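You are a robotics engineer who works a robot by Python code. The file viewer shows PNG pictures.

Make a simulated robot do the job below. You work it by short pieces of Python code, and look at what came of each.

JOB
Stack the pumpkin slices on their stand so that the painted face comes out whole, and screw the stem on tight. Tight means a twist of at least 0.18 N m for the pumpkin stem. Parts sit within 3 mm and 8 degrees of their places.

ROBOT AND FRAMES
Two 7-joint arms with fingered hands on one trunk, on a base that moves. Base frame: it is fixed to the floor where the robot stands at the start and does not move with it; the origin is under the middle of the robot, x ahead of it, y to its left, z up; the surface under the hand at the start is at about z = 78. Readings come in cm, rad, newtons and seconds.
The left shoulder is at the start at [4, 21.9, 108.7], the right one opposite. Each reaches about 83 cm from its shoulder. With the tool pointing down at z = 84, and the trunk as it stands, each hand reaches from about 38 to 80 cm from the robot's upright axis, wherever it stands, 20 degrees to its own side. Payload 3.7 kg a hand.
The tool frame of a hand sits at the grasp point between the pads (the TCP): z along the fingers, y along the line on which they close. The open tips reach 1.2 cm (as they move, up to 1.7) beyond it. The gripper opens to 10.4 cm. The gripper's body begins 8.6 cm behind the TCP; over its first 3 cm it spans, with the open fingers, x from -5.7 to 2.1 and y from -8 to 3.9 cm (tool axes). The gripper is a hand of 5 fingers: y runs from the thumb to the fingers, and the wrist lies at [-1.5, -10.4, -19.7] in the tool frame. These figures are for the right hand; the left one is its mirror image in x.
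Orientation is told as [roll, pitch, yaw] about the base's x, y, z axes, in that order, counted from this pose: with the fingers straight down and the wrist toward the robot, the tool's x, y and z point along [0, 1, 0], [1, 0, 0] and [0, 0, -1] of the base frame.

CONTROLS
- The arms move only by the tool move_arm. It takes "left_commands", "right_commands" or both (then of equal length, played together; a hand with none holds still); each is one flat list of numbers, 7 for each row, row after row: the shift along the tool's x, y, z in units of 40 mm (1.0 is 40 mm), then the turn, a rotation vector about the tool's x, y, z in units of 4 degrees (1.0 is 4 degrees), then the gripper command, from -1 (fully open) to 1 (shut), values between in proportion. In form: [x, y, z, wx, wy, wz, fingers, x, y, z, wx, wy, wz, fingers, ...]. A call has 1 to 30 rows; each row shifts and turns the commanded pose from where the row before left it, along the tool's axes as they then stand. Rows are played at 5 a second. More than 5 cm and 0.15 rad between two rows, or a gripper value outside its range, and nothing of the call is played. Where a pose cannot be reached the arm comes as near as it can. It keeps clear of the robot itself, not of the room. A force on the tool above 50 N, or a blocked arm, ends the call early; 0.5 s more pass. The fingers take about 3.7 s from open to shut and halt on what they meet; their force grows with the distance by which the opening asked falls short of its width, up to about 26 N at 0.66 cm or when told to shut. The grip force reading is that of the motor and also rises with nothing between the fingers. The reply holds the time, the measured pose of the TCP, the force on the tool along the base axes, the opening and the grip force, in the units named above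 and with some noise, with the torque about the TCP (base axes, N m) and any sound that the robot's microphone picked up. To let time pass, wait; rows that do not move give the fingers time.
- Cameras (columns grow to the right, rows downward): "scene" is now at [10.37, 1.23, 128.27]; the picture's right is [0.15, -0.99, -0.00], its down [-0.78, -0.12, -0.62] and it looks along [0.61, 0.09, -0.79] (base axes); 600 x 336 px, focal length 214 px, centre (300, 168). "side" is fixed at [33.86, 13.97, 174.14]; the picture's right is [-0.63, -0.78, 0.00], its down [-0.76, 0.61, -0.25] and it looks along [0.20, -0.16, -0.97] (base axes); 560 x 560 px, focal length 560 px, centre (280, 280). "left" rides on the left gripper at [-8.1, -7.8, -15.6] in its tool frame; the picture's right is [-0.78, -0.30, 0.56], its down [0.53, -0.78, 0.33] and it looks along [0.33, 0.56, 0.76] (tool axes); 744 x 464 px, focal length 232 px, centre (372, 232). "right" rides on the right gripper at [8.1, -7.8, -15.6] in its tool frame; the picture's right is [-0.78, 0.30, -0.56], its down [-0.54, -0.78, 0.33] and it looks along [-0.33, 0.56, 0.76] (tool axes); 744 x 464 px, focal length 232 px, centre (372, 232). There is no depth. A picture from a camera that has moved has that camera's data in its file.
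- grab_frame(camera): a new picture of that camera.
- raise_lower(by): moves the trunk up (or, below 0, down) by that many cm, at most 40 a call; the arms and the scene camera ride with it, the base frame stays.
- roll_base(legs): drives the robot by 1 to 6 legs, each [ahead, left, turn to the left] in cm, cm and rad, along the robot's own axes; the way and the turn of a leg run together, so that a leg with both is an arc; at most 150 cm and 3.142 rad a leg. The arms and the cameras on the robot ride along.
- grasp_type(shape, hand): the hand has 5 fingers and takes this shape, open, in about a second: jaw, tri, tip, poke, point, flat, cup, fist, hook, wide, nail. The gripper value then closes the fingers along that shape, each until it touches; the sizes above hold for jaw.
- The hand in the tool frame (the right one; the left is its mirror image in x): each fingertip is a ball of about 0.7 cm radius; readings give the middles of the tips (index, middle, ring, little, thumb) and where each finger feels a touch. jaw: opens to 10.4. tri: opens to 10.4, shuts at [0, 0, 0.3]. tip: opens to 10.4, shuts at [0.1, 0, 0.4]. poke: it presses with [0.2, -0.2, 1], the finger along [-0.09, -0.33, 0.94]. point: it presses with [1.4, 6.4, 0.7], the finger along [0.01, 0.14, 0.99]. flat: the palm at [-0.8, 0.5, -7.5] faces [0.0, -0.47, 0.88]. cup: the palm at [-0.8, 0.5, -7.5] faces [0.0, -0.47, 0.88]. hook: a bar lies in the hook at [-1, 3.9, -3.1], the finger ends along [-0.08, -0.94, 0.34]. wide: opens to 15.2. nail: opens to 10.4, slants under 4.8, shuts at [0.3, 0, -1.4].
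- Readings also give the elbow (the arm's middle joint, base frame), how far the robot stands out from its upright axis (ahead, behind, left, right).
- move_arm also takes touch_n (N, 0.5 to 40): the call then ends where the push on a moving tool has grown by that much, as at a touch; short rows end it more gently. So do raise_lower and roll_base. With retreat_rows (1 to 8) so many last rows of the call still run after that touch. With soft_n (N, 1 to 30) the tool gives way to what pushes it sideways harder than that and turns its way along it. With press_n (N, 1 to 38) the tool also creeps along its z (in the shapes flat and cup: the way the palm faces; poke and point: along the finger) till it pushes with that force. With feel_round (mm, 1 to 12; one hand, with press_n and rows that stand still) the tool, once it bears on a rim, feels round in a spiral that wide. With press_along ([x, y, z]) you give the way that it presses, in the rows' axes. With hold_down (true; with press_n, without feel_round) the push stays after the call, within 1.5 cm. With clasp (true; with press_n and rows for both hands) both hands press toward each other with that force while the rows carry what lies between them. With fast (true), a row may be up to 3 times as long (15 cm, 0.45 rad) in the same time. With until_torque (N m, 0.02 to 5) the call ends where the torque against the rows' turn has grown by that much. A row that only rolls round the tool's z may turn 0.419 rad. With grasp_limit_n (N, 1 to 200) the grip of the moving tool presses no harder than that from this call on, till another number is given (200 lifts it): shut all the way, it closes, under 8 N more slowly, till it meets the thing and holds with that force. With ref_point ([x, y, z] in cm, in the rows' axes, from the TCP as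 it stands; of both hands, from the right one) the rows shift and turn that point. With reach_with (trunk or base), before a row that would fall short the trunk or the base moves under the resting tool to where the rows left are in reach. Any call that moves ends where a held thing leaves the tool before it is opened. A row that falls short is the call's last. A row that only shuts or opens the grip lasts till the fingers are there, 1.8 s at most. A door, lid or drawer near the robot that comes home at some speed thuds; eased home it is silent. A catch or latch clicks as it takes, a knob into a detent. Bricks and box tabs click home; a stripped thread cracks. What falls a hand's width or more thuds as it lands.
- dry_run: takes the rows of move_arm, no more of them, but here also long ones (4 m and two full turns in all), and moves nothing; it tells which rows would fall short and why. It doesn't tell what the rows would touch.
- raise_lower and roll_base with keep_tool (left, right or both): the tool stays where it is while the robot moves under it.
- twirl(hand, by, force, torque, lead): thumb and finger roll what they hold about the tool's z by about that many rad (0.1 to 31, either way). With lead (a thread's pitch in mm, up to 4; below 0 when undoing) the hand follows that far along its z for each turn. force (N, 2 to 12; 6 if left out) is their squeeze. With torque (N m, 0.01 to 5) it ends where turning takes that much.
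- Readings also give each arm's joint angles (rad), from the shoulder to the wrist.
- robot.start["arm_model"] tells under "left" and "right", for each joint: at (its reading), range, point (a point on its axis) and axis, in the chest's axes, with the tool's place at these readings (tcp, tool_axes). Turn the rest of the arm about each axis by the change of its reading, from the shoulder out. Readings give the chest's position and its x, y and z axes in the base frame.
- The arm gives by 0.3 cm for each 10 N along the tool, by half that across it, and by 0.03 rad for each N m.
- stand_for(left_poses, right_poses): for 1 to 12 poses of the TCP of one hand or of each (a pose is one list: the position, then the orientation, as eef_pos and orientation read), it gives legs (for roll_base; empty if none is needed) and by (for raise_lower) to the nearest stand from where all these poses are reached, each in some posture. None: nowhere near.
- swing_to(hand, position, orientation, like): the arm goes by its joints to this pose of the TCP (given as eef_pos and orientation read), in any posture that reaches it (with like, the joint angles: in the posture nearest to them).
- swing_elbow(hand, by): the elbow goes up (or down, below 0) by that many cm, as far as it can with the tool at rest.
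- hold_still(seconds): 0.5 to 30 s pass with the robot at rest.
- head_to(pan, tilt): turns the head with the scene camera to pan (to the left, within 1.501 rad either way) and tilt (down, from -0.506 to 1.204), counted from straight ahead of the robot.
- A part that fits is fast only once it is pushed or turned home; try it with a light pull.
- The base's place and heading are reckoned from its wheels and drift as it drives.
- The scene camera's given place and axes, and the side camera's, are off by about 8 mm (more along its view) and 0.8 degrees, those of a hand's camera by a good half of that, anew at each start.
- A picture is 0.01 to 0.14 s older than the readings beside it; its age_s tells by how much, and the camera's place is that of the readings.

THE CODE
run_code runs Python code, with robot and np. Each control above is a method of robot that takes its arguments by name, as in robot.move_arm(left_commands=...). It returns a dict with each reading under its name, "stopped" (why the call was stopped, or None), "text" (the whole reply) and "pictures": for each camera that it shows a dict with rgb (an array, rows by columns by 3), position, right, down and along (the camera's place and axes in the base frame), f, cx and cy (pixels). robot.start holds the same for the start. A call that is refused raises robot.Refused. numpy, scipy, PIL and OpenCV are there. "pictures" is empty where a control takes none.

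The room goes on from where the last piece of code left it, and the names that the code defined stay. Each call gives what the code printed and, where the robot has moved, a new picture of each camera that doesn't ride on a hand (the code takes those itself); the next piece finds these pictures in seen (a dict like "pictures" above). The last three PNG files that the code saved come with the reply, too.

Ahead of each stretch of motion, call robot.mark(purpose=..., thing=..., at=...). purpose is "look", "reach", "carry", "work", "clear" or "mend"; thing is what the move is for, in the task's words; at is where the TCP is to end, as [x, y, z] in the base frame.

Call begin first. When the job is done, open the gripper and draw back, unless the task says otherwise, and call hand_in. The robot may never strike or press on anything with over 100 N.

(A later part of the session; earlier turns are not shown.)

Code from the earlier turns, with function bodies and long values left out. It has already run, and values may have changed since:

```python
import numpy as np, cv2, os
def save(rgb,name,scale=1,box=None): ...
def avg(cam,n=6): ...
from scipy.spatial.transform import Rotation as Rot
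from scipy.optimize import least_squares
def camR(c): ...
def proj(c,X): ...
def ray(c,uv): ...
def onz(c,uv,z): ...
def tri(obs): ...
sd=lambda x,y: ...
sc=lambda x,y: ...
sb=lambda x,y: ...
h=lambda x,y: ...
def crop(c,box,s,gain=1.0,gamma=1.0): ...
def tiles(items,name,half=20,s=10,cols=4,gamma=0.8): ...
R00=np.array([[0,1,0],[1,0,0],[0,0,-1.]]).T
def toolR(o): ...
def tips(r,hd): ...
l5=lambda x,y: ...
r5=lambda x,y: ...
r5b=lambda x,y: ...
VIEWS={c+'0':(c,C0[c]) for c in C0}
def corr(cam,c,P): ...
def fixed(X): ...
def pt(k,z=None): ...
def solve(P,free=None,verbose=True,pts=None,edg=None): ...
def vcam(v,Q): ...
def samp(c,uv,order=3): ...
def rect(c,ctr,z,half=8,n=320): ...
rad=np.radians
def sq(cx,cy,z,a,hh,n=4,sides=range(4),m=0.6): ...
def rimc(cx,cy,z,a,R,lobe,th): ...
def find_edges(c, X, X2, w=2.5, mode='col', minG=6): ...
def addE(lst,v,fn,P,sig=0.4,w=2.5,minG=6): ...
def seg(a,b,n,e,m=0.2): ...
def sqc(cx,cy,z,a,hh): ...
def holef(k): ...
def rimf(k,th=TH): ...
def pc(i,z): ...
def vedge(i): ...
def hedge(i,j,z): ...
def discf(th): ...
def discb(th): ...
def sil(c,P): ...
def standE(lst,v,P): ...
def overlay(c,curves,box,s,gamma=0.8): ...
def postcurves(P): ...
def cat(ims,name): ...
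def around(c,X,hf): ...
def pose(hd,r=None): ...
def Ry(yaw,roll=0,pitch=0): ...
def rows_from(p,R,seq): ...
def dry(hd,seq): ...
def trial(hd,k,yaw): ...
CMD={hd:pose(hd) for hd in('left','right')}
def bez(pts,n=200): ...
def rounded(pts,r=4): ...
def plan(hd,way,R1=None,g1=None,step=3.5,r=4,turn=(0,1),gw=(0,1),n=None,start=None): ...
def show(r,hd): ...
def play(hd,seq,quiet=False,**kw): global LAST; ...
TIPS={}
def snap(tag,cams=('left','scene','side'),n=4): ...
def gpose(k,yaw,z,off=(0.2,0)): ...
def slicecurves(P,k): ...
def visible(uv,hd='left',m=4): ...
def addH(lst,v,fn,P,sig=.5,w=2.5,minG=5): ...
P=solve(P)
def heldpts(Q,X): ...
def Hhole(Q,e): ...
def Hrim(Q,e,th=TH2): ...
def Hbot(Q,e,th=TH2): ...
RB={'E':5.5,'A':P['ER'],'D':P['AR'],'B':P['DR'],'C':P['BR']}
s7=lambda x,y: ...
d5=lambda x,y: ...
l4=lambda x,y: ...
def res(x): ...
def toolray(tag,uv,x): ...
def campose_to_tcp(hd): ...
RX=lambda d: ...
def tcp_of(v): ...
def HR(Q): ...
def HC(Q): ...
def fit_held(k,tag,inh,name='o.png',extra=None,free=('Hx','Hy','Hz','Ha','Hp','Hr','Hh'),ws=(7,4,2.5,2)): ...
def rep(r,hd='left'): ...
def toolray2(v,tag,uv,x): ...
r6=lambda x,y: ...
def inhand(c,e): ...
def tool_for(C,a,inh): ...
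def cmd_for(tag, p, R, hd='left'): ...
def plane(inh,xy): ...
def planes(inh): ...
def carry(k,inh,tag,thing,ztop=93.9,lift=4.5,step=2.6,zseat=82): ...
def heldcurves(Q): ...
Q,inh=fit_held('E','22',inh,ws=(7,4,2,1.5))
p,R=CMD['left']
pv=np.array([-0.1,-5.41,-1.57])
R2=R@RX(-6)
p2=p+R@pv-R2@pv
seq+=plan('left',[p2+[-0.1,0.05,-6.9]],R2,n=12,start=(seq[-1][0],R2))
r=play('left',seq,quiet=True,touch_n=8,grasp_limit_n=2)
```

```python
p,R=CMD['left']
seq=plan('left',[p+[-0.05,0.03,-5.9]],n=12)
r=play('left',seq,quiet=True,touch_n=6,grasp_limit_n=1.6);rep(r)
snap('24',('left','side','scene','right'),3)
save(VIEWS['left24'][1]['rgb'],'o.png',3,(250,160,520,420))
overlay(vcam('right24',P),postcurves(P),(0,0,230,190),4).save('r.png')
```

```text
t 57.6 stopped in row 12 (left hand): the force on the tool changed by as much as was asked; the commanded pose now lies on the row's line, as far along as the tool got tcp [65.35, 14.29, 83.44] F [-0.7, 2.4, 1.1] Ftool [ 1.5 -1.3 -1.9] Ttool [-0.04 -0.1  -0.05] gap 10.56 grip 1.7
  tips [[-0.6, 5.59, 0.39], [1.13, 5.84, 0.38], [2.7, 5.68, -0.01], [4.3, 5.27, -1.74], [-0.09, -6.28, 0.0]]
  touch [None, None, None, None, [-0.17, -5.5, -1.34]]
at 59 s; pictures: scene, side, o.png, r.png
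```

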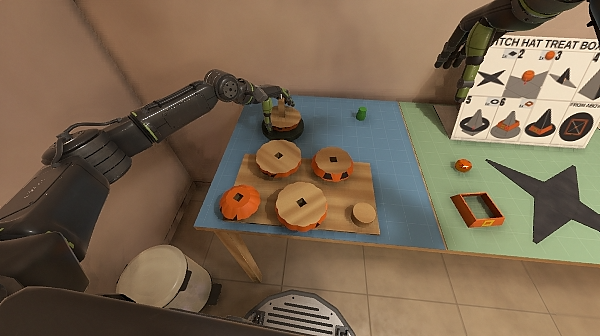

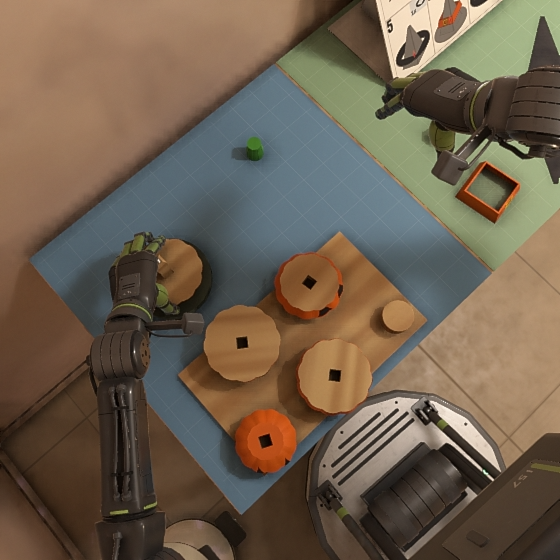

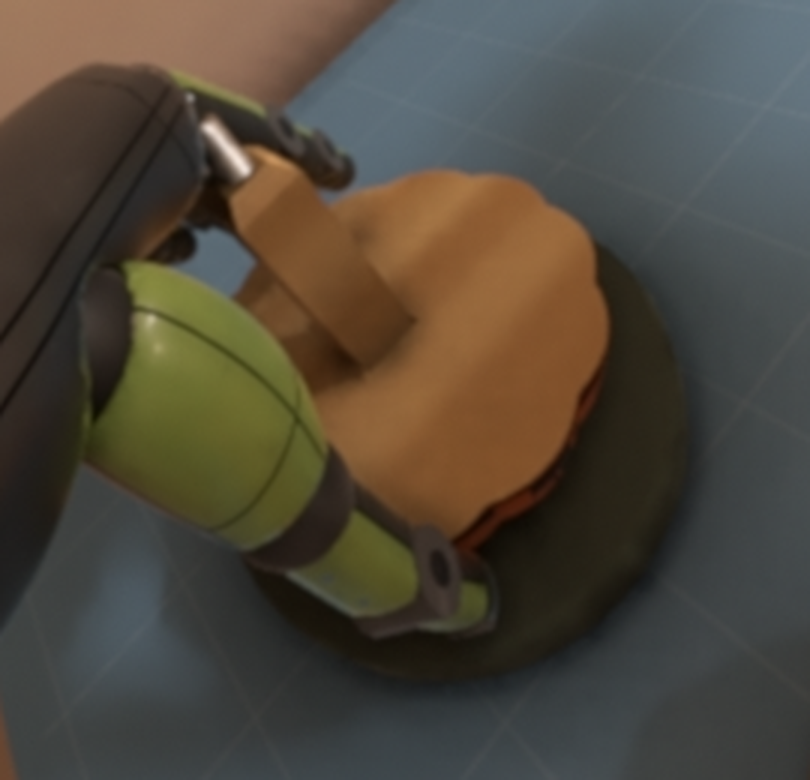

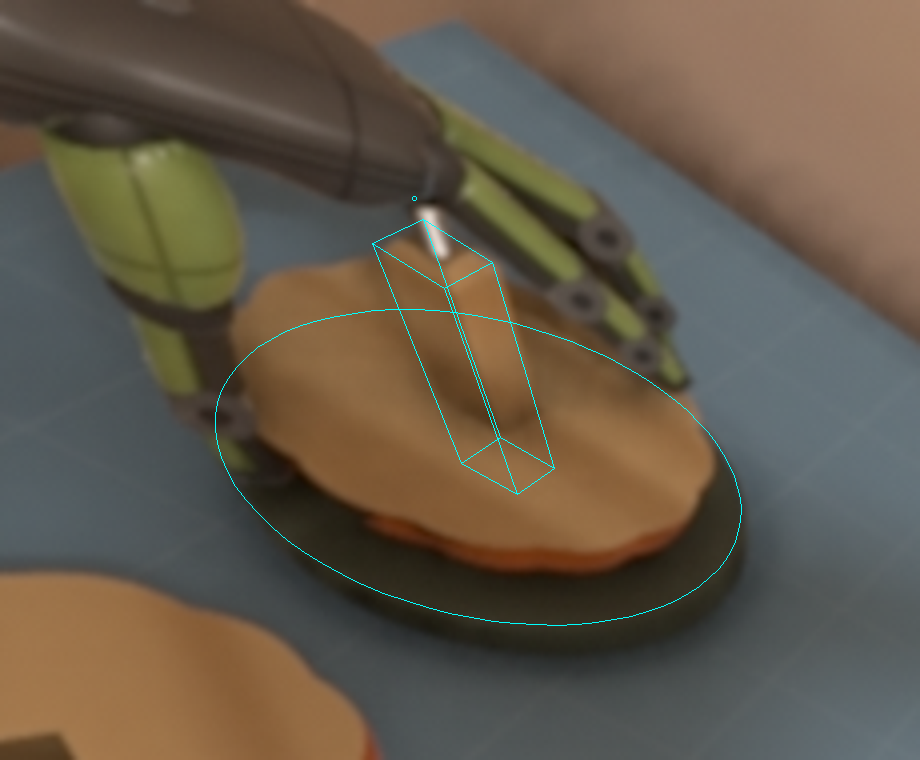

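```python
p,R=CMD['left']
wantA=inhand([0.35,-0.1,-0.85],[30,7,19])
pA,RA=tool_for(pt('A')(P)*[1,1,0]+[0,0,83.6],P['Aa'],wantA);print(pA,np.degrees(Rot.from_matrix(RA@R00.T).as_euler('xyz')))
planes(wantA)
robot.mark(purpose='clear',thing='bottom pumpkin slice',at=[p[0],p[1],95])
r=play('left',[(p+[0,0,0.15],R,-0.9)]*3,quiet=True);rep(r)
p,R=CMD['left']
seq=plan('left',[[p[0],p[1],96],[pA[0]+2,pA[1],94],pA+[0,0,1.6]],RA,r=[4,6],turn=(.2,.9))
t=robot.dry_run(left_commands=rows_from(*CMD['left'],seq+[(pA,RA,-.9)]))['text'];print(len(seq),t)
if t.startswith('every'):
    robot.mark(purpose='reach',thing='second pumpkin slice',at=list(pA))
    r=play('left',seq,quiet=True);rep(r)
snap('25',('left','side','scene','right'),4)
overlay(vcam('right25',P),postcurves(P),(0,0,260,260),4).save('r.png')
Q,inh=fit_held('A','25',(wantA[0]+RA.T@[0,0,-1.6],wantA[1]),ws=(7,4,2,1.5))
save(VIEWS['left25'][1]['rgb'],'l.png',2)
```

```text
[47.48399855 11.07665841 82.92758623] [-19.          -7.         -61.61885195]
top plane at index, middle, ring, thumb [np.float64(0.2), np.float64(-0.37), np.float64(-0.93), np.float64(-1.52)]
t 59.8 None tcp [65.37, 14.1, 83.57] F [0.56, 1.62, 1.1] Ftool [ 1.4  0.1 -1.5] Ttool [-0.04 -0.1  -0.01] gap 14.44 grip 0.1
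  tips [[-0.7, 7.92, -1.1], [1.05, 7.89, -1.0], [2.76, 8.01, -1.34], [4.49, 7.37, -3.44], [0.04, -8.14, -1.21]]
  touch None
14 every row is in reach
left fingertips at the last pose, as now bent (base frame): [[50.9, 4.0, 85.0], [52.4, 4.7, 84.4], [54.0, 5.4, 84.1], [55.6, 7.2, 85.5], [44.0, 18.3, 83.0]]
t 62.9 None tcp [47.54, 10.85, 84.47] F [0.2, -0.2, -0.1] Ftool [0.1 0.3 0.1] Ttool [0.03 0.03 0.  ] gap 14.45 grip 0.0
  tips [[-0.52, 7.95, -1.1], [1.05, 7.89, -1.0], [2.76, 8.01, -1.34], [4.51, 7.48, -3.47], [0.0, -7.99, -1.23]]
  touch None
rms 0.38645879662274196 79
Hx=47.973±0.011, Hy=11.609±0.014, Hz=83.469±0.033, Ha=-0.553±0.006, Hp=0.009±0.005, Hr=-0.006±0.005, Hh=0.890±0.006
tcp [47.4  11.08 84.54] top centre in tool [ 1.04 -0.32  0.74] rel yaw,pitch,roll [30.3  6.7 18.1] world [-31.7   0.5  -0.3] bottom [47.96 11.6  81.47]
at 63 s; pictures: scene, side, r.png, o.png, l.png
```

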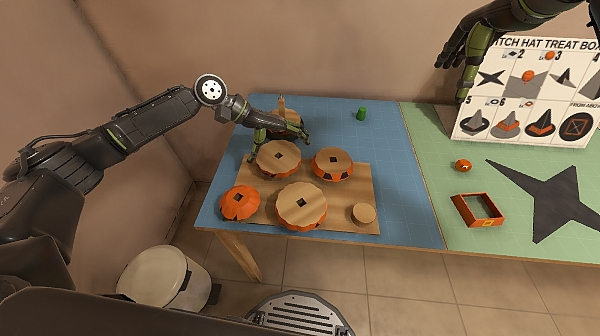

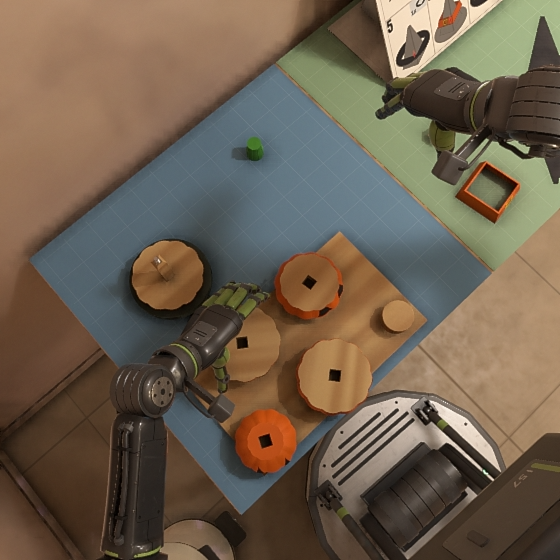

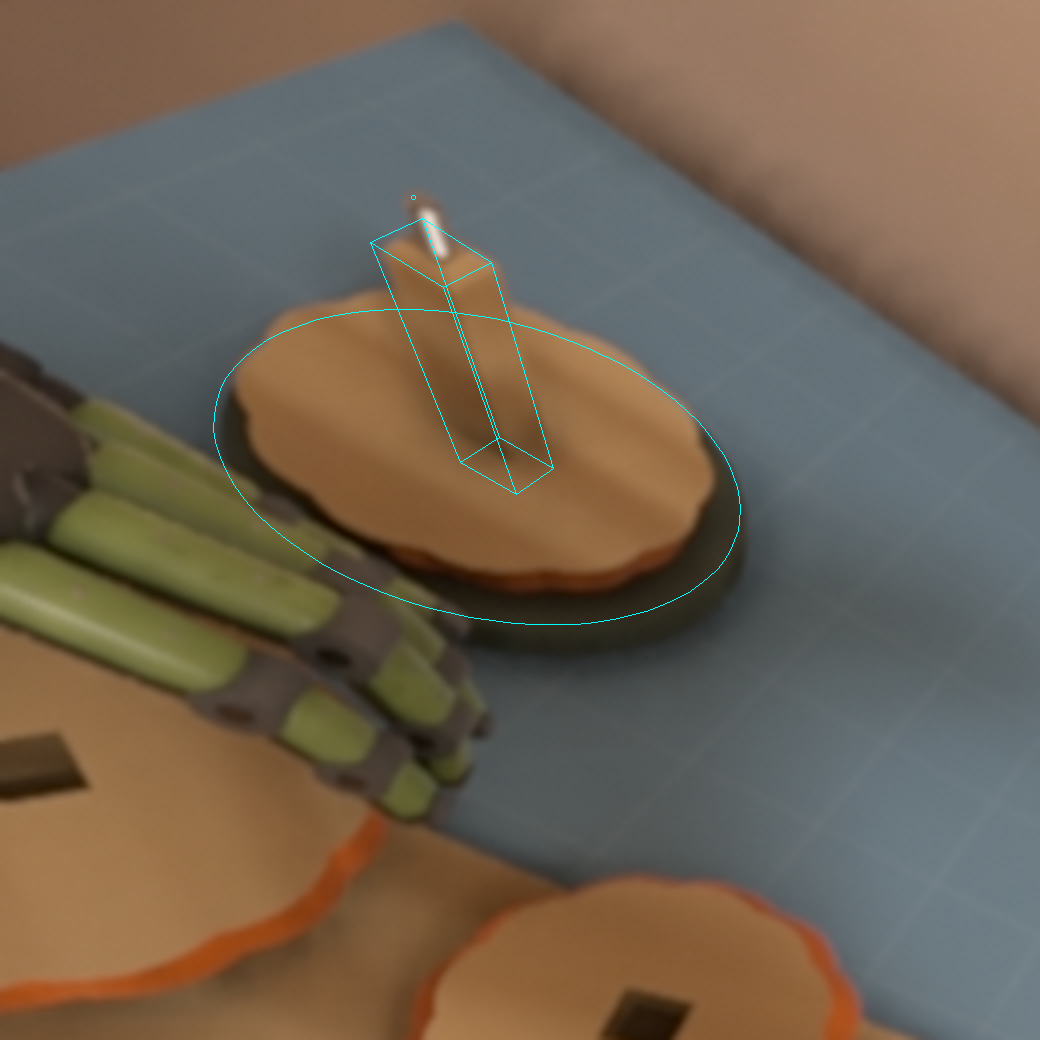

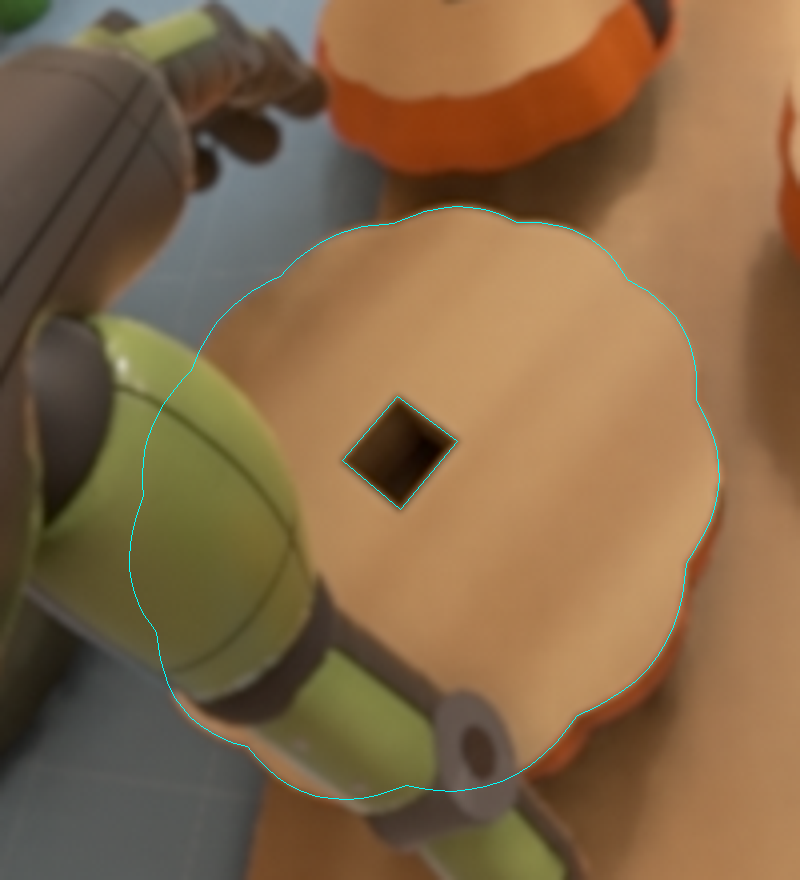

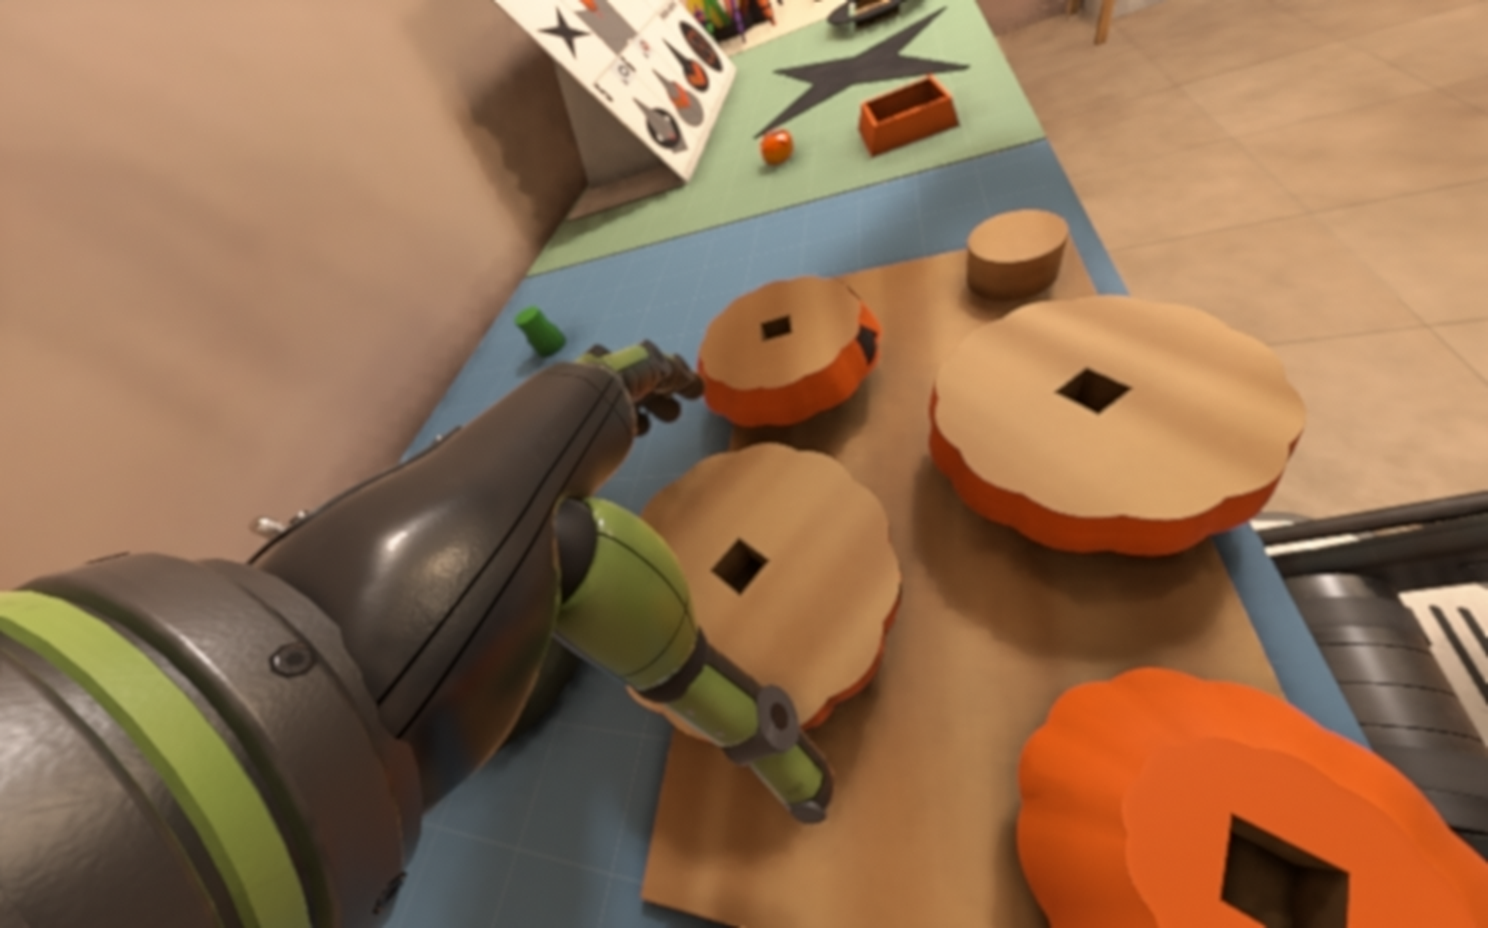

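```python
def fit_stand(tag,k,ztop,views=('side','right','scene'),name='st.png'):
    global P
    Q=dict(P);Q.update(Hx=P['Sx'],Hy=P['Sy'],Hz=ztop,Ha=P['Sa'],Hp=0,Hr=0,HR=P[k+'R'],Hh=.9,HRb=RB[k])
    for w in(4,2.5,2):
        L=[]
        for c in views:
            v=c+tag;cam=vcam(v,Q);az=np.arctan2(Q['Sy']-cam['position'][1],Q['Sx']-cam['position'][0])
            addE(L,v,Hrim,Q,.5,w)
            if c=='side': addE(L,v,discf(az+np.r_[np.linspace(.9,1.55,8),np.linspace(-1.55,-.9,8)]),Q,.5,w,3)
            addE(L,v,discb(az+np.pi+np.linspace(-1.3,1.3,24)),Q,.7,w,3)
            if ztop<86:
                for i in sil(cam,Q): addE(L,v,lambda Q,e,i=i:seg(pc(i,'pz')(Q)-[0,0,1.5],pc(i,'pz')(Q),4,e,.15),Q,.5,w)
        Q=solve(Q,['Sx','Sy','Hx','Hy','Hz','Ha'],w==2,[],L)
    print('angle',np.degrees(Q['Ha']))
    cat([overlay(vcam(c+tag,Q),postcurves(Q)+heldcurves(Q)[:1],around(vcam(c+tag,Q),[Q['Sx'],Q['Sy'],84],hf),s) for c,hf,s in [('right',85,5),('side',55,7)]],name)
    return Q
P['Sx']+=0.15;P['Sy']-=0.15
QS=fit_stand('25','E',81.8)
```

```text
rms 0.8988130721990749 368
Sx=65.386±0.020, Sy=14.133±0.015, Hx=65.366±0.014, Hy=14.164±0.012, Hz=81.774±0.022, Ha=0.078±0.006
angle 4.488895547557338
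at 63 s; pictures: st.png
```

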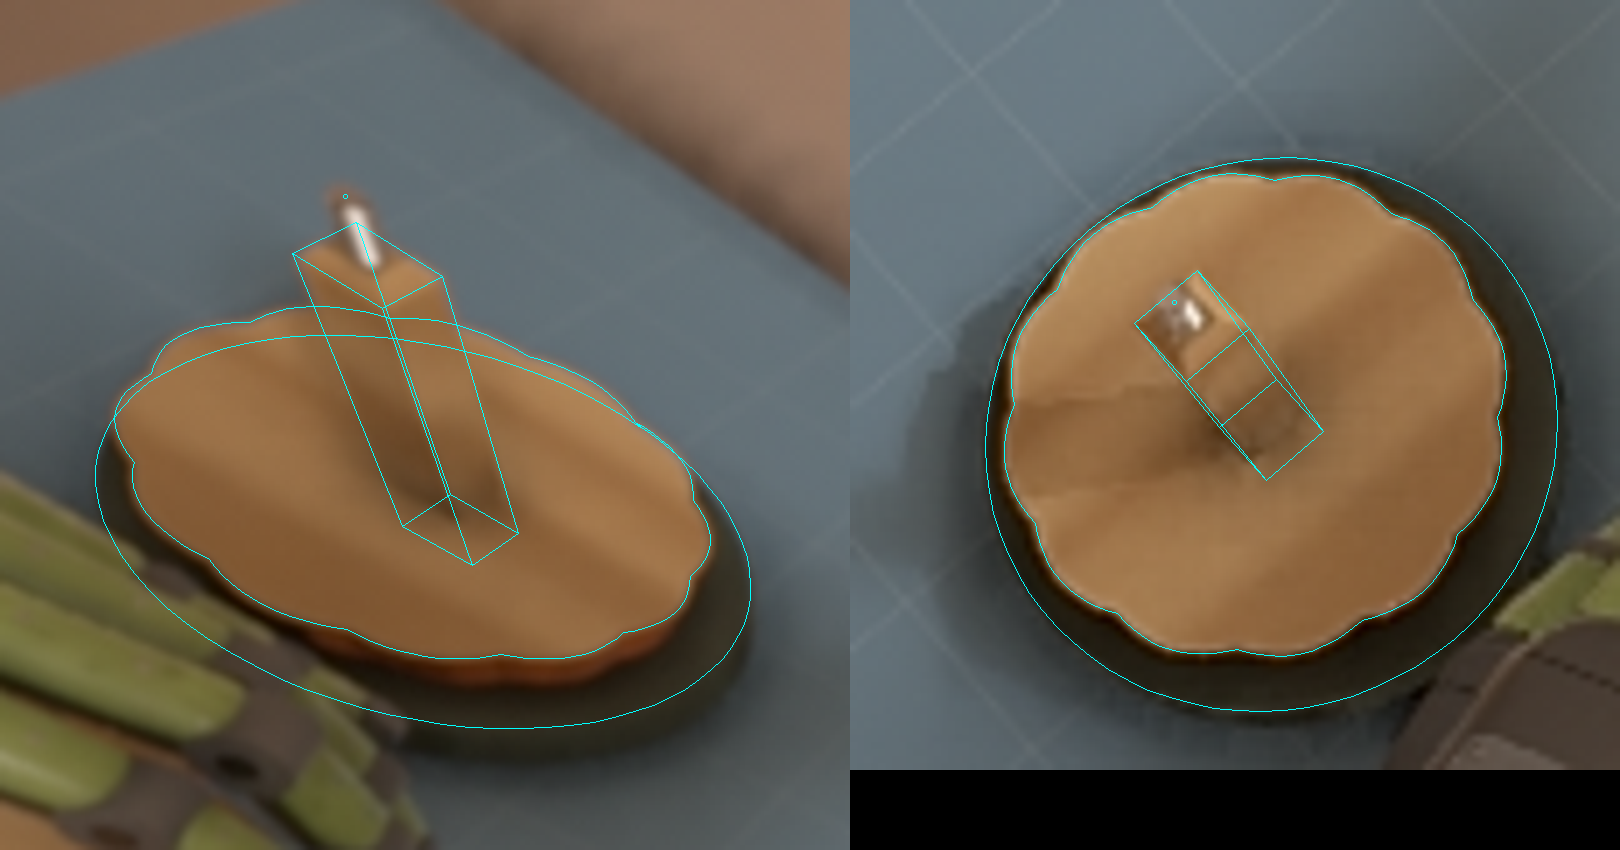

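```python
def grasp(k,tag,C,a,want,lim=6,lift=0.9,**kw):
    global Q,inh
    p,R=cmd_for(tag,*tool_for(C,a,want))
    r=play('left',plan('left',[p],R,n=3),quiet=True,touch_n=4)
    if r['stopped']: rep(r);return
    r=play('left',[(p,R,1)]*4,quiet=True,grasp_limit_n=lim);rep(r)
    snap(tag+'g',('left',),3);Q,inh=fit_held(k,tag+'g',want,'g.png',ws=(7,4,2,1.5),**kw);planes(inh)
    tc=r.get('left_touch')
    if lift and tc and tc[4] and tc[1] and abs(inh[0][0]-want[0][0])<0.25:
        seq=plan('left',[p+[0,0,lift]],n=4);seq+=[seq[-1]]*2
        r=play('left',seq,quiet=True);rep(r)
        snap(tag+'l',('left',),3);Q,inh=fit_held(k,tag+'l',inh,ws=(7,4,2,1.5),**kw);planes(inh)
grasp('A','25',[47.96,11.59,83.52],Q['Ha'],wantA)
```

```text
t 66.7 None tcp [47.56, 10.81, 83.09] F [0.05, -0.23, 1.42] Ftool [-0.5  0.4 -1.3] Ttool [-0.11  0.01  0.02] gap 11.85 grip 6.0
  tips [[-0.61, 6.06, 0.17], [1.1, 6.07, 0.33], [2.82, 5.75, 0.15], [4.31, 5.3, -1.75], [-0.15, -7.4, -0.64]]
  touch [[-0.67, 5.48, 0.25], [1.19, 5.56, 0.2], [2.59, 5.21, 0.14], None, [0.04, -6.42, -1.59]]
rms 0.370400551239329 70
Hx=47.888±0.008, Hy=11.633±0.009, Hz=83.472±0.018, Ha=-0.554±0.005, Hp=-0.003±0.007, Hr=-0.004±0.004, Hh=0.890±0.006
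tcp [47.39 10.96 82.91] top centre in tool [ 0.52 -0.29 -0.82] rel yaw,pitch,roll [30.   6.7 19.4] world [-31.7  -0.2  -0.2] bottom [47.89 11.62 81.47]
top plane at index, middle, ring, thumb [np.float64(0.29), np.float64(-0.29), np.float64(-0.85), np.float64(-1.36)]
t 68.3 None tcp [47.54, 10.86, 83.87] F [-0.82, 0.77, 2.54] Ftool [-1.2 -0.7 -2.4] Ttool [-0.08  0.01  0.02] gap 11.6 grip 5.0
  tips [[-0.63, 4.88, 0.67], [1.08, 5.76, 0.44], [2.79, 5.83, 0.01], [4.3, 5.13, -1.65], [-0.07, -7.23, -0.6]]
  touch [None, [1.12, 5.48, 0.7], [2.62, 5.15, 0.2], None, [0.05, -6.51, -0.99]]
rms 0.5350289276810727 75
Hx=48.036±0.009, Hy=11.680±0.011, Hz=83.556±0.025, Ha=-0.548±0.006, Hp=0.026±0.006, Hr=0.026±0.004, Hh=0.889±0.006
tcp [47.55 10.98 83.85] top centre in tool [ 0.8  -0.42 -0.03] rel yaw,pitch,roll [30.4  9.1 18.8] world [-31.4   1.5   1.5] bottom [47.98 11.73 81.56]
top plane at index, middle, ring, thumb [np.float64(1.46), np.float64(0.89), np.float64(0.32), np.float64(-0.73)]
at 68 s; pictures: scene, side, g.png, o.png
```

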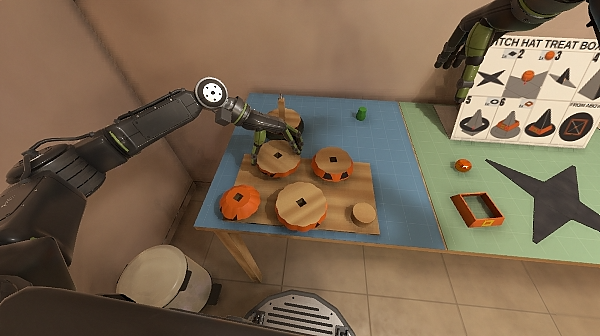

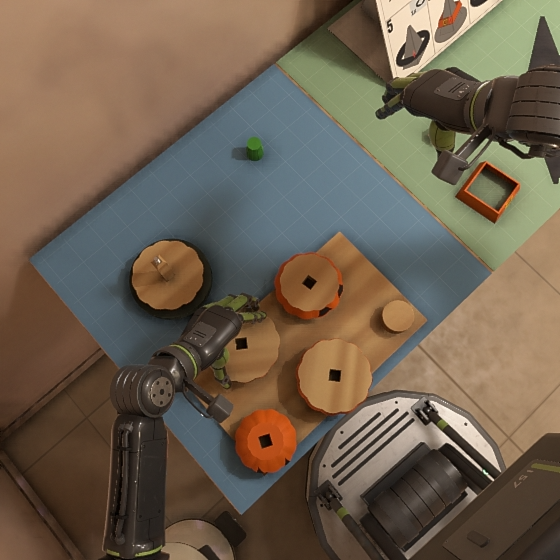

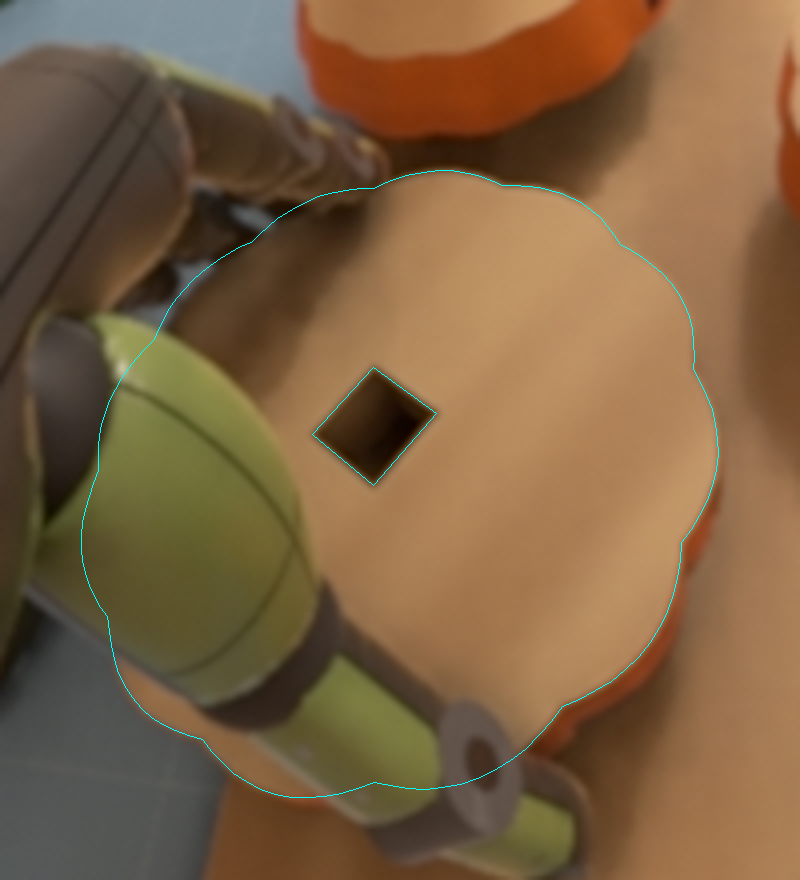

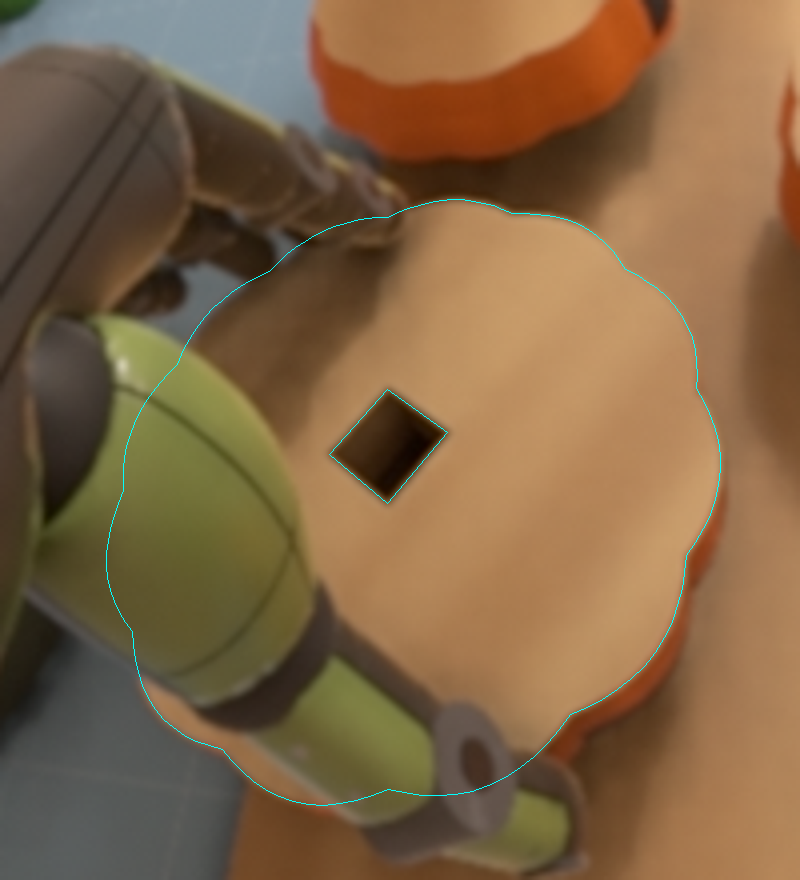

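```python
P['Sx'],P['Sy'],P['Sa']=65.39,14.14,rad(3.9)
for tag,pts in [('22',dict(iP=(581,186),iD=(641,259),mP=(619,122),mD=(664,216),tI=(131,260))),('23',dict(iP=(552,171),iD=(623,243),mP=(588,100),mD=(644,196),tI=(121,279))),('24',dict(iP=(581,300),iD=(644,355),mP=(604,237),mD=(655,315),tI=(228,415))),('25',dict(iP=(235,712),iD=(352,778),mP=(332,657),mD=(424,744)))]:
    p_,R_=tcp_of('left'+tag)
    print(tag,(R_.T@(vcam('right'+tag,P)['position']-p_)).round(0),TIPS[tag]['r']['left_fingertips'])
    for k,uv in pts.items():
        x={'iP':-1.4,'iD':-1.3,'mP':0.3,'mD':0.4,'tI':-1.1}[k]
        print('  ',k,toolray2('right'+tag,tag,np.array(uv)/4,x),toolray2('right'+tag,tag,np.array(uv)/4,x+.3))
snap('26',('left','right'),4)
cat([crop(VIEWS['left'+t][1],(305,170,385,250),7,gamma=.5) for t in('22','23')]+[crop(VIEWS['left25'][1],(290,160,370,240),7,gamma=.5)],'f.png')
cat([crop(VIEWS['right22'][1],(110,0,190,90),9,gamma=.5),crop(VIEWS['right23'][1],(0,20,80,100),9,gamma=.5)],'f2.png')
crop(VIEWS['right26'][1],(0,90,150,230),8,gamma=.55).save('f3.png')
```

```text
22 [-41.  -3. -28.] [[-0.61, 5.63, 0.36], [1.01, 5.93, 0.33], [2.7, 5.76, 0.02], [4.26, 5.13, -1.64], [-0.15, -6.21, 0.1]]
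   iP [-1.4   4.27 -3.56] [-1.1   4.32 -3.38]
   iD [-1.3   5.02 -1.16] [-1.    5.08 -0.96]
   mP [ 0.3   6.32 -4.26] [ 0.6   6.39 -4.09]
   mD [ 0.4   6.56 -1.34] [ 0.7   6.62 -1.14]
   tI [-1.1  -6.14 -2.43] [-0.8  -6.16 -2.24]
23 [-41.  -1. -27.] [[-0.57, 5.51, 0.37], [1.13, 5.84, 0.38], [2.7, 5.68, -0.01], [4.26, 5.13, -1.64], [-0.1, -6.4, -0.17]]
   iP [-1.4   4.22 -3.33] [-1.1   4.26 -3.14]
   iD [-1.3   5.   -0.95] [-1.    5.05 -0.75]
   mP [ 0.3   6.34 -3.98] [ 0.6   6.39 -3.81]
   mD [ 0.4   6.53 -1.09] [ 0.7   6.58 -0.9 ]
   tI [-1.1  -6.21 -2.33] [-0.8  -6.25 -2.14]
24 [-43.   1. -32.] [[-0.6, 5.59, 0.39], [1.13, 5.84, 0.38], [2.7, 5.68, -0.01], [4.3, 5.27, -1.74], [-0.09, -6.28, 0.0]]
   iP [-1.4   4.37 -3.39] [-1.1   4.39 -3.18]
   iD [-1.3  5.2 -1. ] [-1.    5.23 -0.77]
   mP [ 0.3   6.22 -4.04] [ 0.6   6.26 -3.85]
   mD [ 0.4   6.43 -1.06] [ 0.7   6.47 -0.84]
   tI [-1.1  -5.85 -2.17] [-0.8  -5.9  -1.95]
25 [-26.  23. -29.] [[-0.52, 7.95, -1.1], [1.05, 7.89, -1.0], [2.76, 8.01, -1.34], [4.51, 7.48, -3.47], [0.0, -7.99, -1.23]]
   iP [-1.4   6.22 -4.55] [-1.1   6.01 -4.25]
   iD [-1.3   7.58 -2.46] [-1.    7.39 -2.14]
   mP [ 0.3   7.54 -5.27] [ 0.6   7.36 -5.  ]
   mD [ 0.4   8.43 -2.36] [ 0.7   8.26 -2.06]
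at 68 s; pictures: f.png, f2.png, f3.png
```

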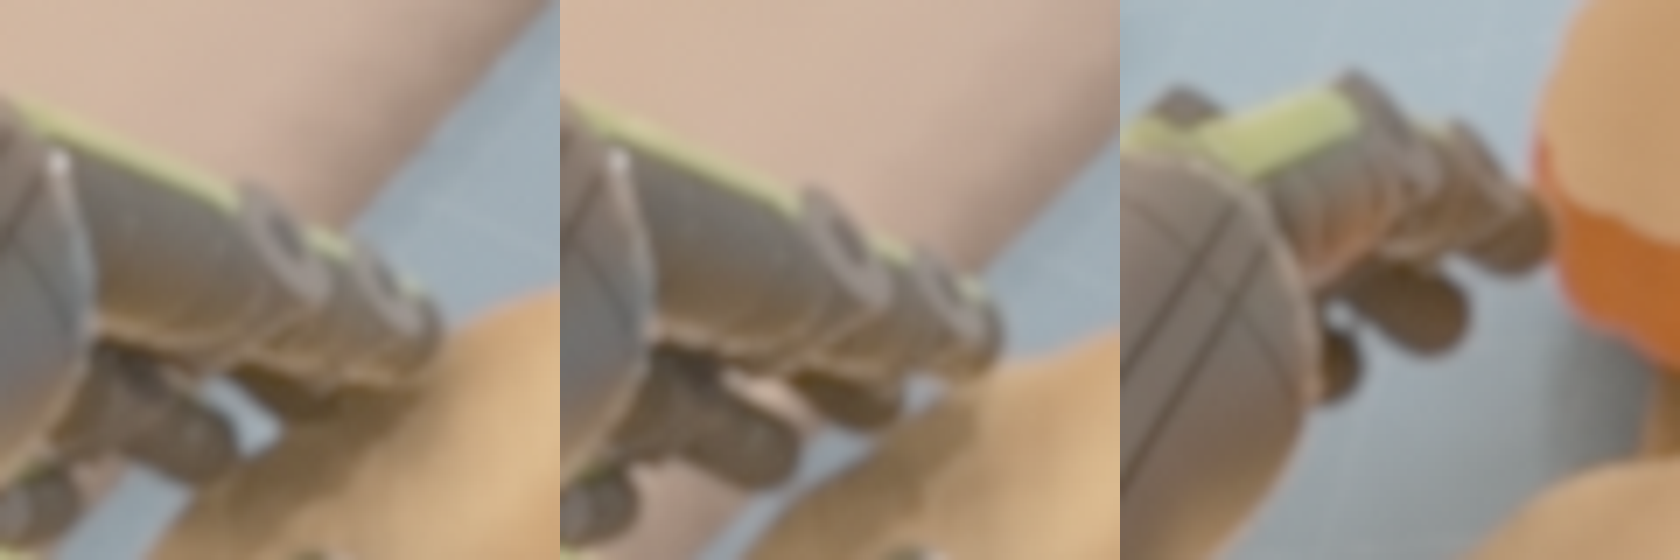

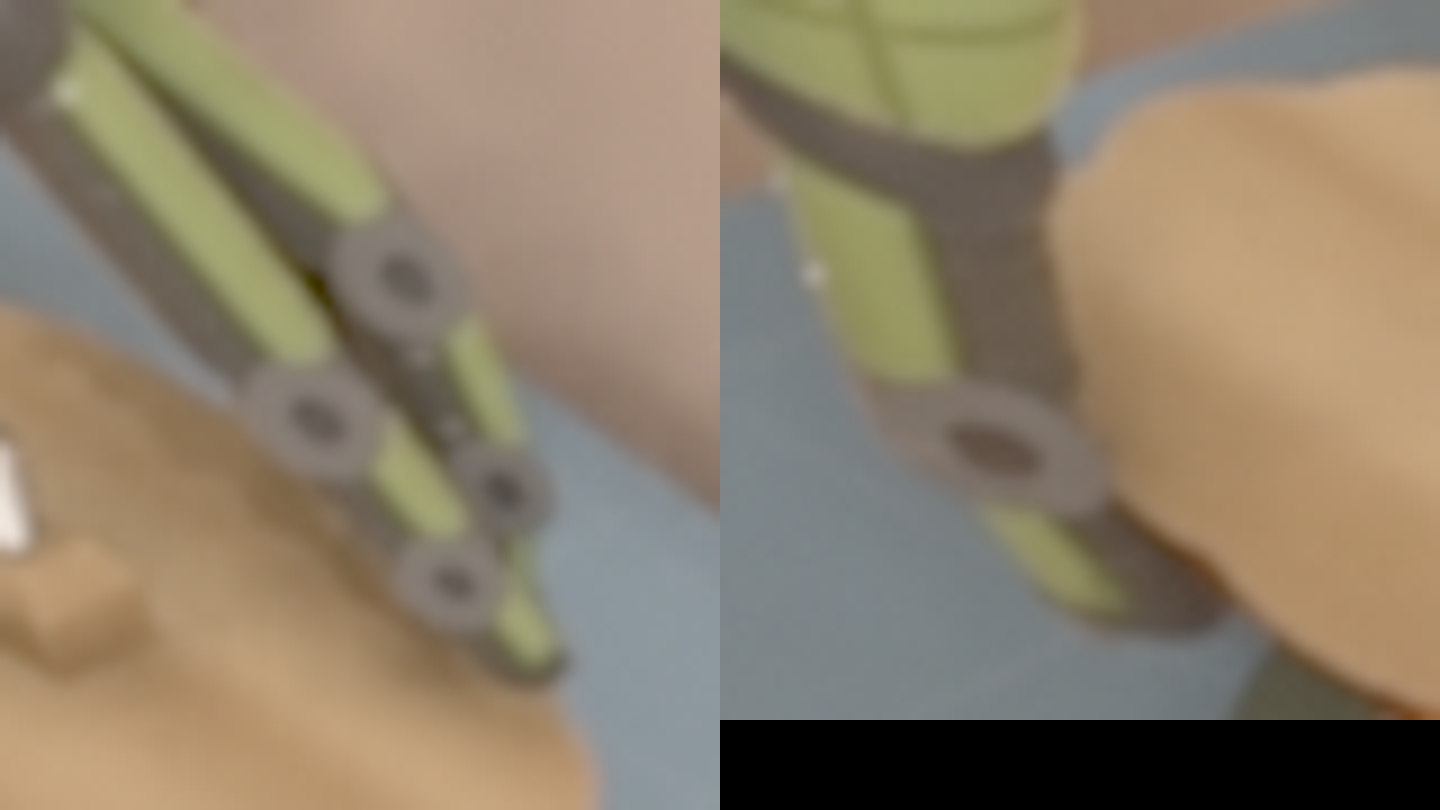

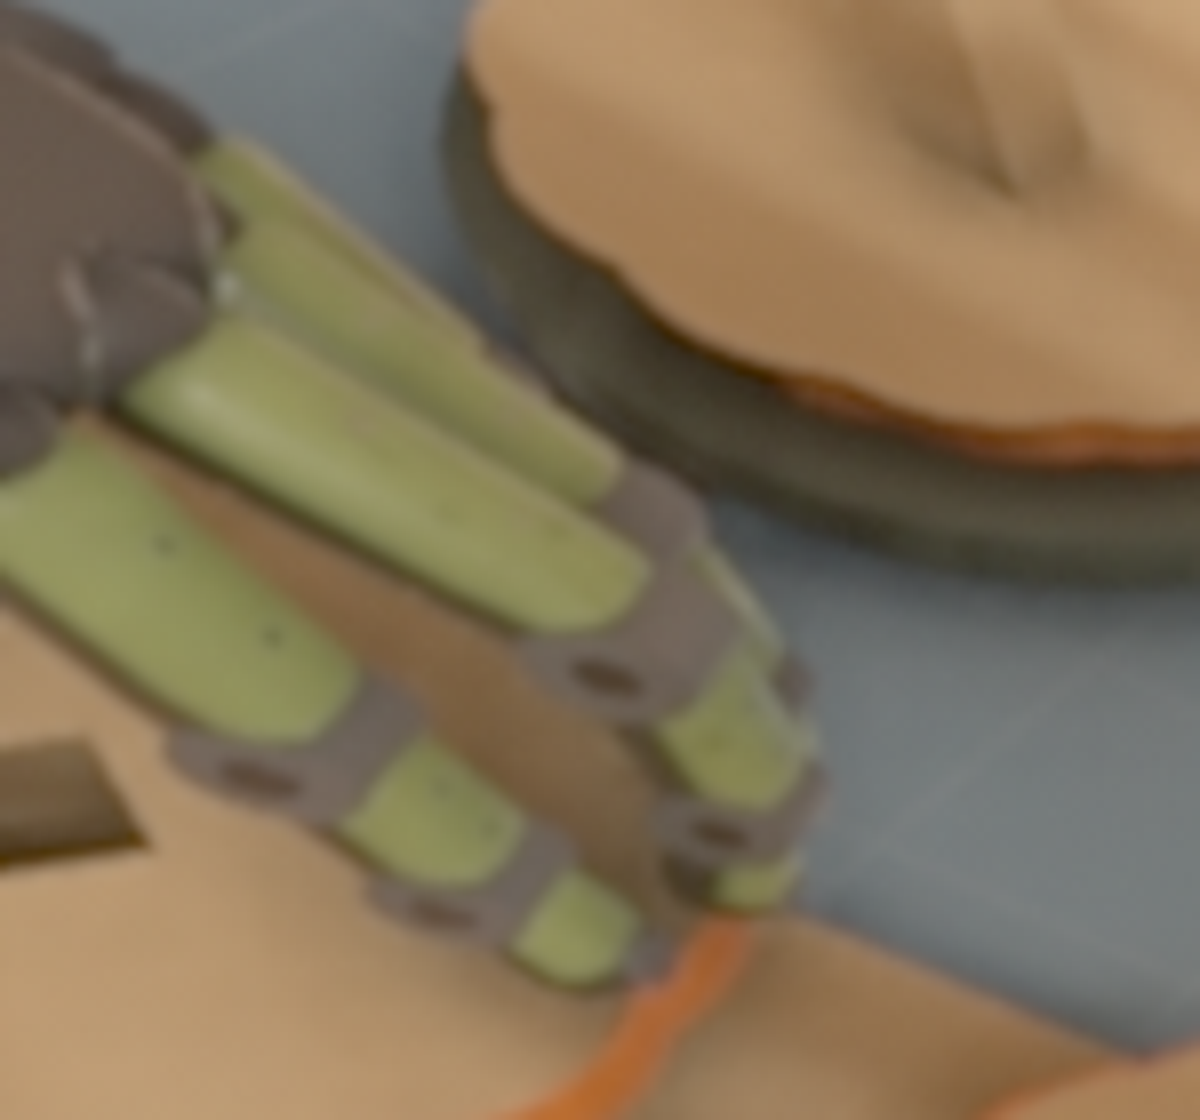

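```python
FK={'i':(-.6,[4,4.88,5.55,5.83,6.15,6.4,7.24,7.69,7.93,8.3],[.55,.55,.38,.3,.12,0,-.55,-.89,-1.1,-1.4]),
'm':(1.08,[4,5.24,5.87,6.0,6.26,7.21,7.85,8.3],[.4,.4,.36,.3,.14,-.46,-.9,-1.25]),
'r':(2.77,[4,5.5,5.9,7.24,7.8,8.3],[.02,.02,-.02,-.82,-1.26,-1.5]),
'l':(4.32,[3.5,5.2,5.5,6.7,7.3,8.3],[-1.4,-1.68,-1.8,-2.72,-3.3,-4]),
't':(0,[4,5.6,5.87,6.3,6.7,6.9,7.35,7.9,8.3],[.3,.3,.15,-.05,-.3,-.45,-.64,-.95,-1.4])}
def finger(f,y):
    x,ys,zs=FK[f];z=np.interp(y,ys,zs)
    s1={'i':18,'m':-23,'r':-8,'l':15,'t':np.interp(y,[4,5.6,6.3,6.7,6.9,7.35,7.9],[-12,0,5,5,9,20,33])}[f]
    s2={'i':np.interp(y,[5.5,7.9],[19,33]),'m':np.interp(y,[5.8,7.9],[4,17]),'r':np.interp(y,[5.8,7.9],[12,25]),'l':28,'t':np.interp(y,[5.6,6.7],[22,32])}[f]
    l1,l2,r0,r1={'i':(1.5,2.5,.58,.72),'m':(1.65,2.9,.58,.72),'r':(1.6,2.7,.58,.72),'l':(1.4,2,.55,.68),'t':(2.2,3,.7,.9)}[f]
    a=np.array([x,y,z]);b=a-l1*np.array([0,np.sin(rad(s1)),np.cos(rad(s1))]);c=b-l2*np.array([0,np.sin(rad(s2)),np.cos(rad(s2))])
    t=np.linspace(0,1,40)[:,None];X=np.vstack([a+(b-a)*t,b+(c-b)*t]);rr=np.r_[np.full(40,r0),np.full(40,r1)]
    if f=='t': X[:,1]*=-1
    return X,rr
RC={k:(RB[k]*.973,P[k+'R']*.973) for k in 'ABCDE'}
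def fgap(k,inh,f,y):
    X,rr=finger(f,y);D=(X-inh[0])@inh[1];q=np.c_[np.hypot(D[:,0],D[:,1]),D[:,2]]
    poly=np.array([[0,0],[RC[k][1],0],[RC[k][0],-2],[0,-2.]]);best=np.full(len(q),9.);cp=np.zeros_like(q)
    for a,b in zip(poly[:-1],poly[1:]):
        t=np.clip((q-a)@(b-a)/((b-a)@(b-a)),0,1);c=a+t[:,None]*(b-a);d=np.linalg.norm(q-c,axis=1);m=d<best;best[m]=d[m];cp[m]=c[m]
    j=(best-rr).argmin();n=cp[j]-q[j]
    return best[j]-rr[j],np.degrees(np.arctan2(n[1],-n[0])),cp[j,1],np.degrees(np.arctan2(D[j,1],D[j,0])),j,q[0,1]
def analyse(k,inh,asked=None):
    out={}
    for f in 'timrl':
        for y in np.arange(8.3,3.9,-.02):
            g=fgap(k,inh,f,y)
            if g[0]<0: break
        out[f]=(y,)+g
        print(f'  {f}: y={y:.2f} normal up {g[1]:.0f} contact h {g[2]:.2f} az {(g[3]-(out["t"][4]+180)+180)%360-180:.1f} seg {g[4]} tip h {g[5]:.2f}',('gap at asked %.2f'%fgap(k,inh,f,asked/2+{'t':.72,'l':.25}.get(f,.65))[0]) if asked else '')
    return out
print('E view10');analyse('E',inhand([.38,-.2,-.73],[30,7.7,18]))
print('E view16');analyse('E',inhand([.27,-.13,-.47],[30,5.2,12.3]))
print('A 25g');analyse('A',inhand([.52,-.29,-.82],[30,6.7,19.4]))
def design(k,roll,yc,ht,hm,azm,rel=0):
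    # tip heights (from the top face) of thumb and middle, and the middle finger's angle from the thumb's antipode
    x=np.array([.6,-.5,5.])
    def f(x):
        inh=inhand([x[0],yc,x[1]],[rel,x[2],roll]);o={}
        for fi in 'tm':
            lo,hi=RC[k][0]+(-yc if fi=='t' else yc)+.1,8.3
            for _ in range(22):
                y=(lo+hi)/2;g=fgap(k,inh,fi,y)
                if g[0]<0: lo=y
                else: hi=y
            o[fi]=g
        return [o['t'][5]-ht,o['m'][5]-hm,((o['m'][3]-o['t'][3])%360-180-azm)/10]
    x[1]=(ht+hm)/2/np.cos(rad(roll))-.2
    x=least_squares(f,x,diff_step=.05).x;print(k,roll,x.round(2));return inhand([x[0],yc,x[1]],[rel,x[2],roll])
for roll in(35,42,50): analyse('A',design('A',roll,.15,-1.0,-.55,-4),11.55)
```

```text
E view10
  t: y=7.14 normal up -7 contact h 0.00 az 180.0 seg 20 tip h -0.98 
  i: y=6.16 normal up -38 contact h 0.00 az -11.3 seg 0 tip h 0.36 
  m: y=6.30 normal up 14 contact h 0.00 az 2.8 seg 0 tip h -0.14 
  r: y=5.88 normal up 8 contact h 0.00 az 18.9 seg 13 tip h -0.59 
  l: y=4.86 normal up -36 contact h 0.00 az 37.8 seg 0 tip h 0.31 
E view16
  t: y=6.92 normal up -3 contact h 0.00 az -180.0 seg 11 tip h -0.57 
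  i: y=6.32 normal up -29 contact h 0.00 az -9.6 seg 0 tip h 0.27 
  m: y=6.40 normal up 9 contact h 0.00 az 4.8 seg 0 tip h -0.09 
  r: y=5.94 normal up 7 contact h 0.00 az 20.3 seg 8 tip h -0.39 
  l: y=4.18 normal up -90 contact h 0.00 az 43.2 seg 0 tip h 0.55 
A 25g
  t: y=7.44 normal up -16 contact h 0.00 az 180.0 seg 19 tip h -0.78 
  i: y=6.20 normal up -28 contact h 0.00 az -13.5 seg 0 tip h 0.27 
  m: y=6.34 normal up 3 contact h -0.23 az 0.2 seg 0 tip h -0.26 
  r: y=6.00 normal up 3 contact h -0.67 az 14.6 seg 0 tip h -0.70 
  l: y=5.12 normal up -18 contact h 0.00 az 33.7 seg 0 tip h 0.17 
A 35 [ 0.6  -1.26  5.25]
  t: y=6.82 normal up -5 contact h 0.00 az -180.0 seg 23 tip h -1.00 gap at asked -0.29
  i: y=6.56 normal up -35 contact h 0.00 az -16.5 seg 0 tip h 0.33 gap at asked -0.15
  m: y=6.76 normal up 3 contact h -0.52 az -4.0 seg 0 tip h -0.55 gap at asked -0.31
  r: y=6.52 normal up 3 contact h -1.33 az 9.0 seg 0 tip h -1.37 gap at asked -0.10
  l: y=5.80 normal up -8 contact h 0.00 az 36.7 seg 40 tip h -0.98 gap at asked 0.24
A 42 [ 0.55 -1.33  5.7 ]
  t: y=6.84 normal up -4 contact h 0.00 az -180.0 seg 25 tip h -1.01 gap at asked -0.30
  i: y=6.44 normal up -50 contact h 0.00 az -16.1 seg 0 tip h 0.43 gap at asked -0.03
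  m: y=6.74 normal up 3 contact h -0.52 az -4.1 seg 0 tip h -0.56 gap at asked -0.29
  r: y=6.52 normal up 3 contact h -1.50 az 8.1 seg 0 tip h -1.54 gap at asked -0.10
  l: y=5.84 normal up 0 contact h 0.00 az 41.9 seg 54 tip h -1.40 gap at asked 0.18
A 50 [ 0.6  -1.41  5.  ]
  t: y=6.84 normal up -7 contact h 0.00 az -180.0 seg 24 tip h -0.79 gap at asked -0.30
  i: y=6.28 normal up -64 contact h 0.00 az -18.3 seg 0 tip h 0.51 gap at asked 0.10
  m: y=6.72 normal up 3 contact h -0.56 az -6.7 seg 0 tip h -0.60 gap at asked -0.27
  r: y=6.56 normal up 3 contact h -1.70 az 4.5 seg 0 tip h -1.73 gap at asked -0.14
  l: y=5.90 normal up 3 contact h -0.75 az 38.4 seg 50 tip h -1.89 gap at asked 0.13
at 68 s; pictures: none, as the robot has not moved
```

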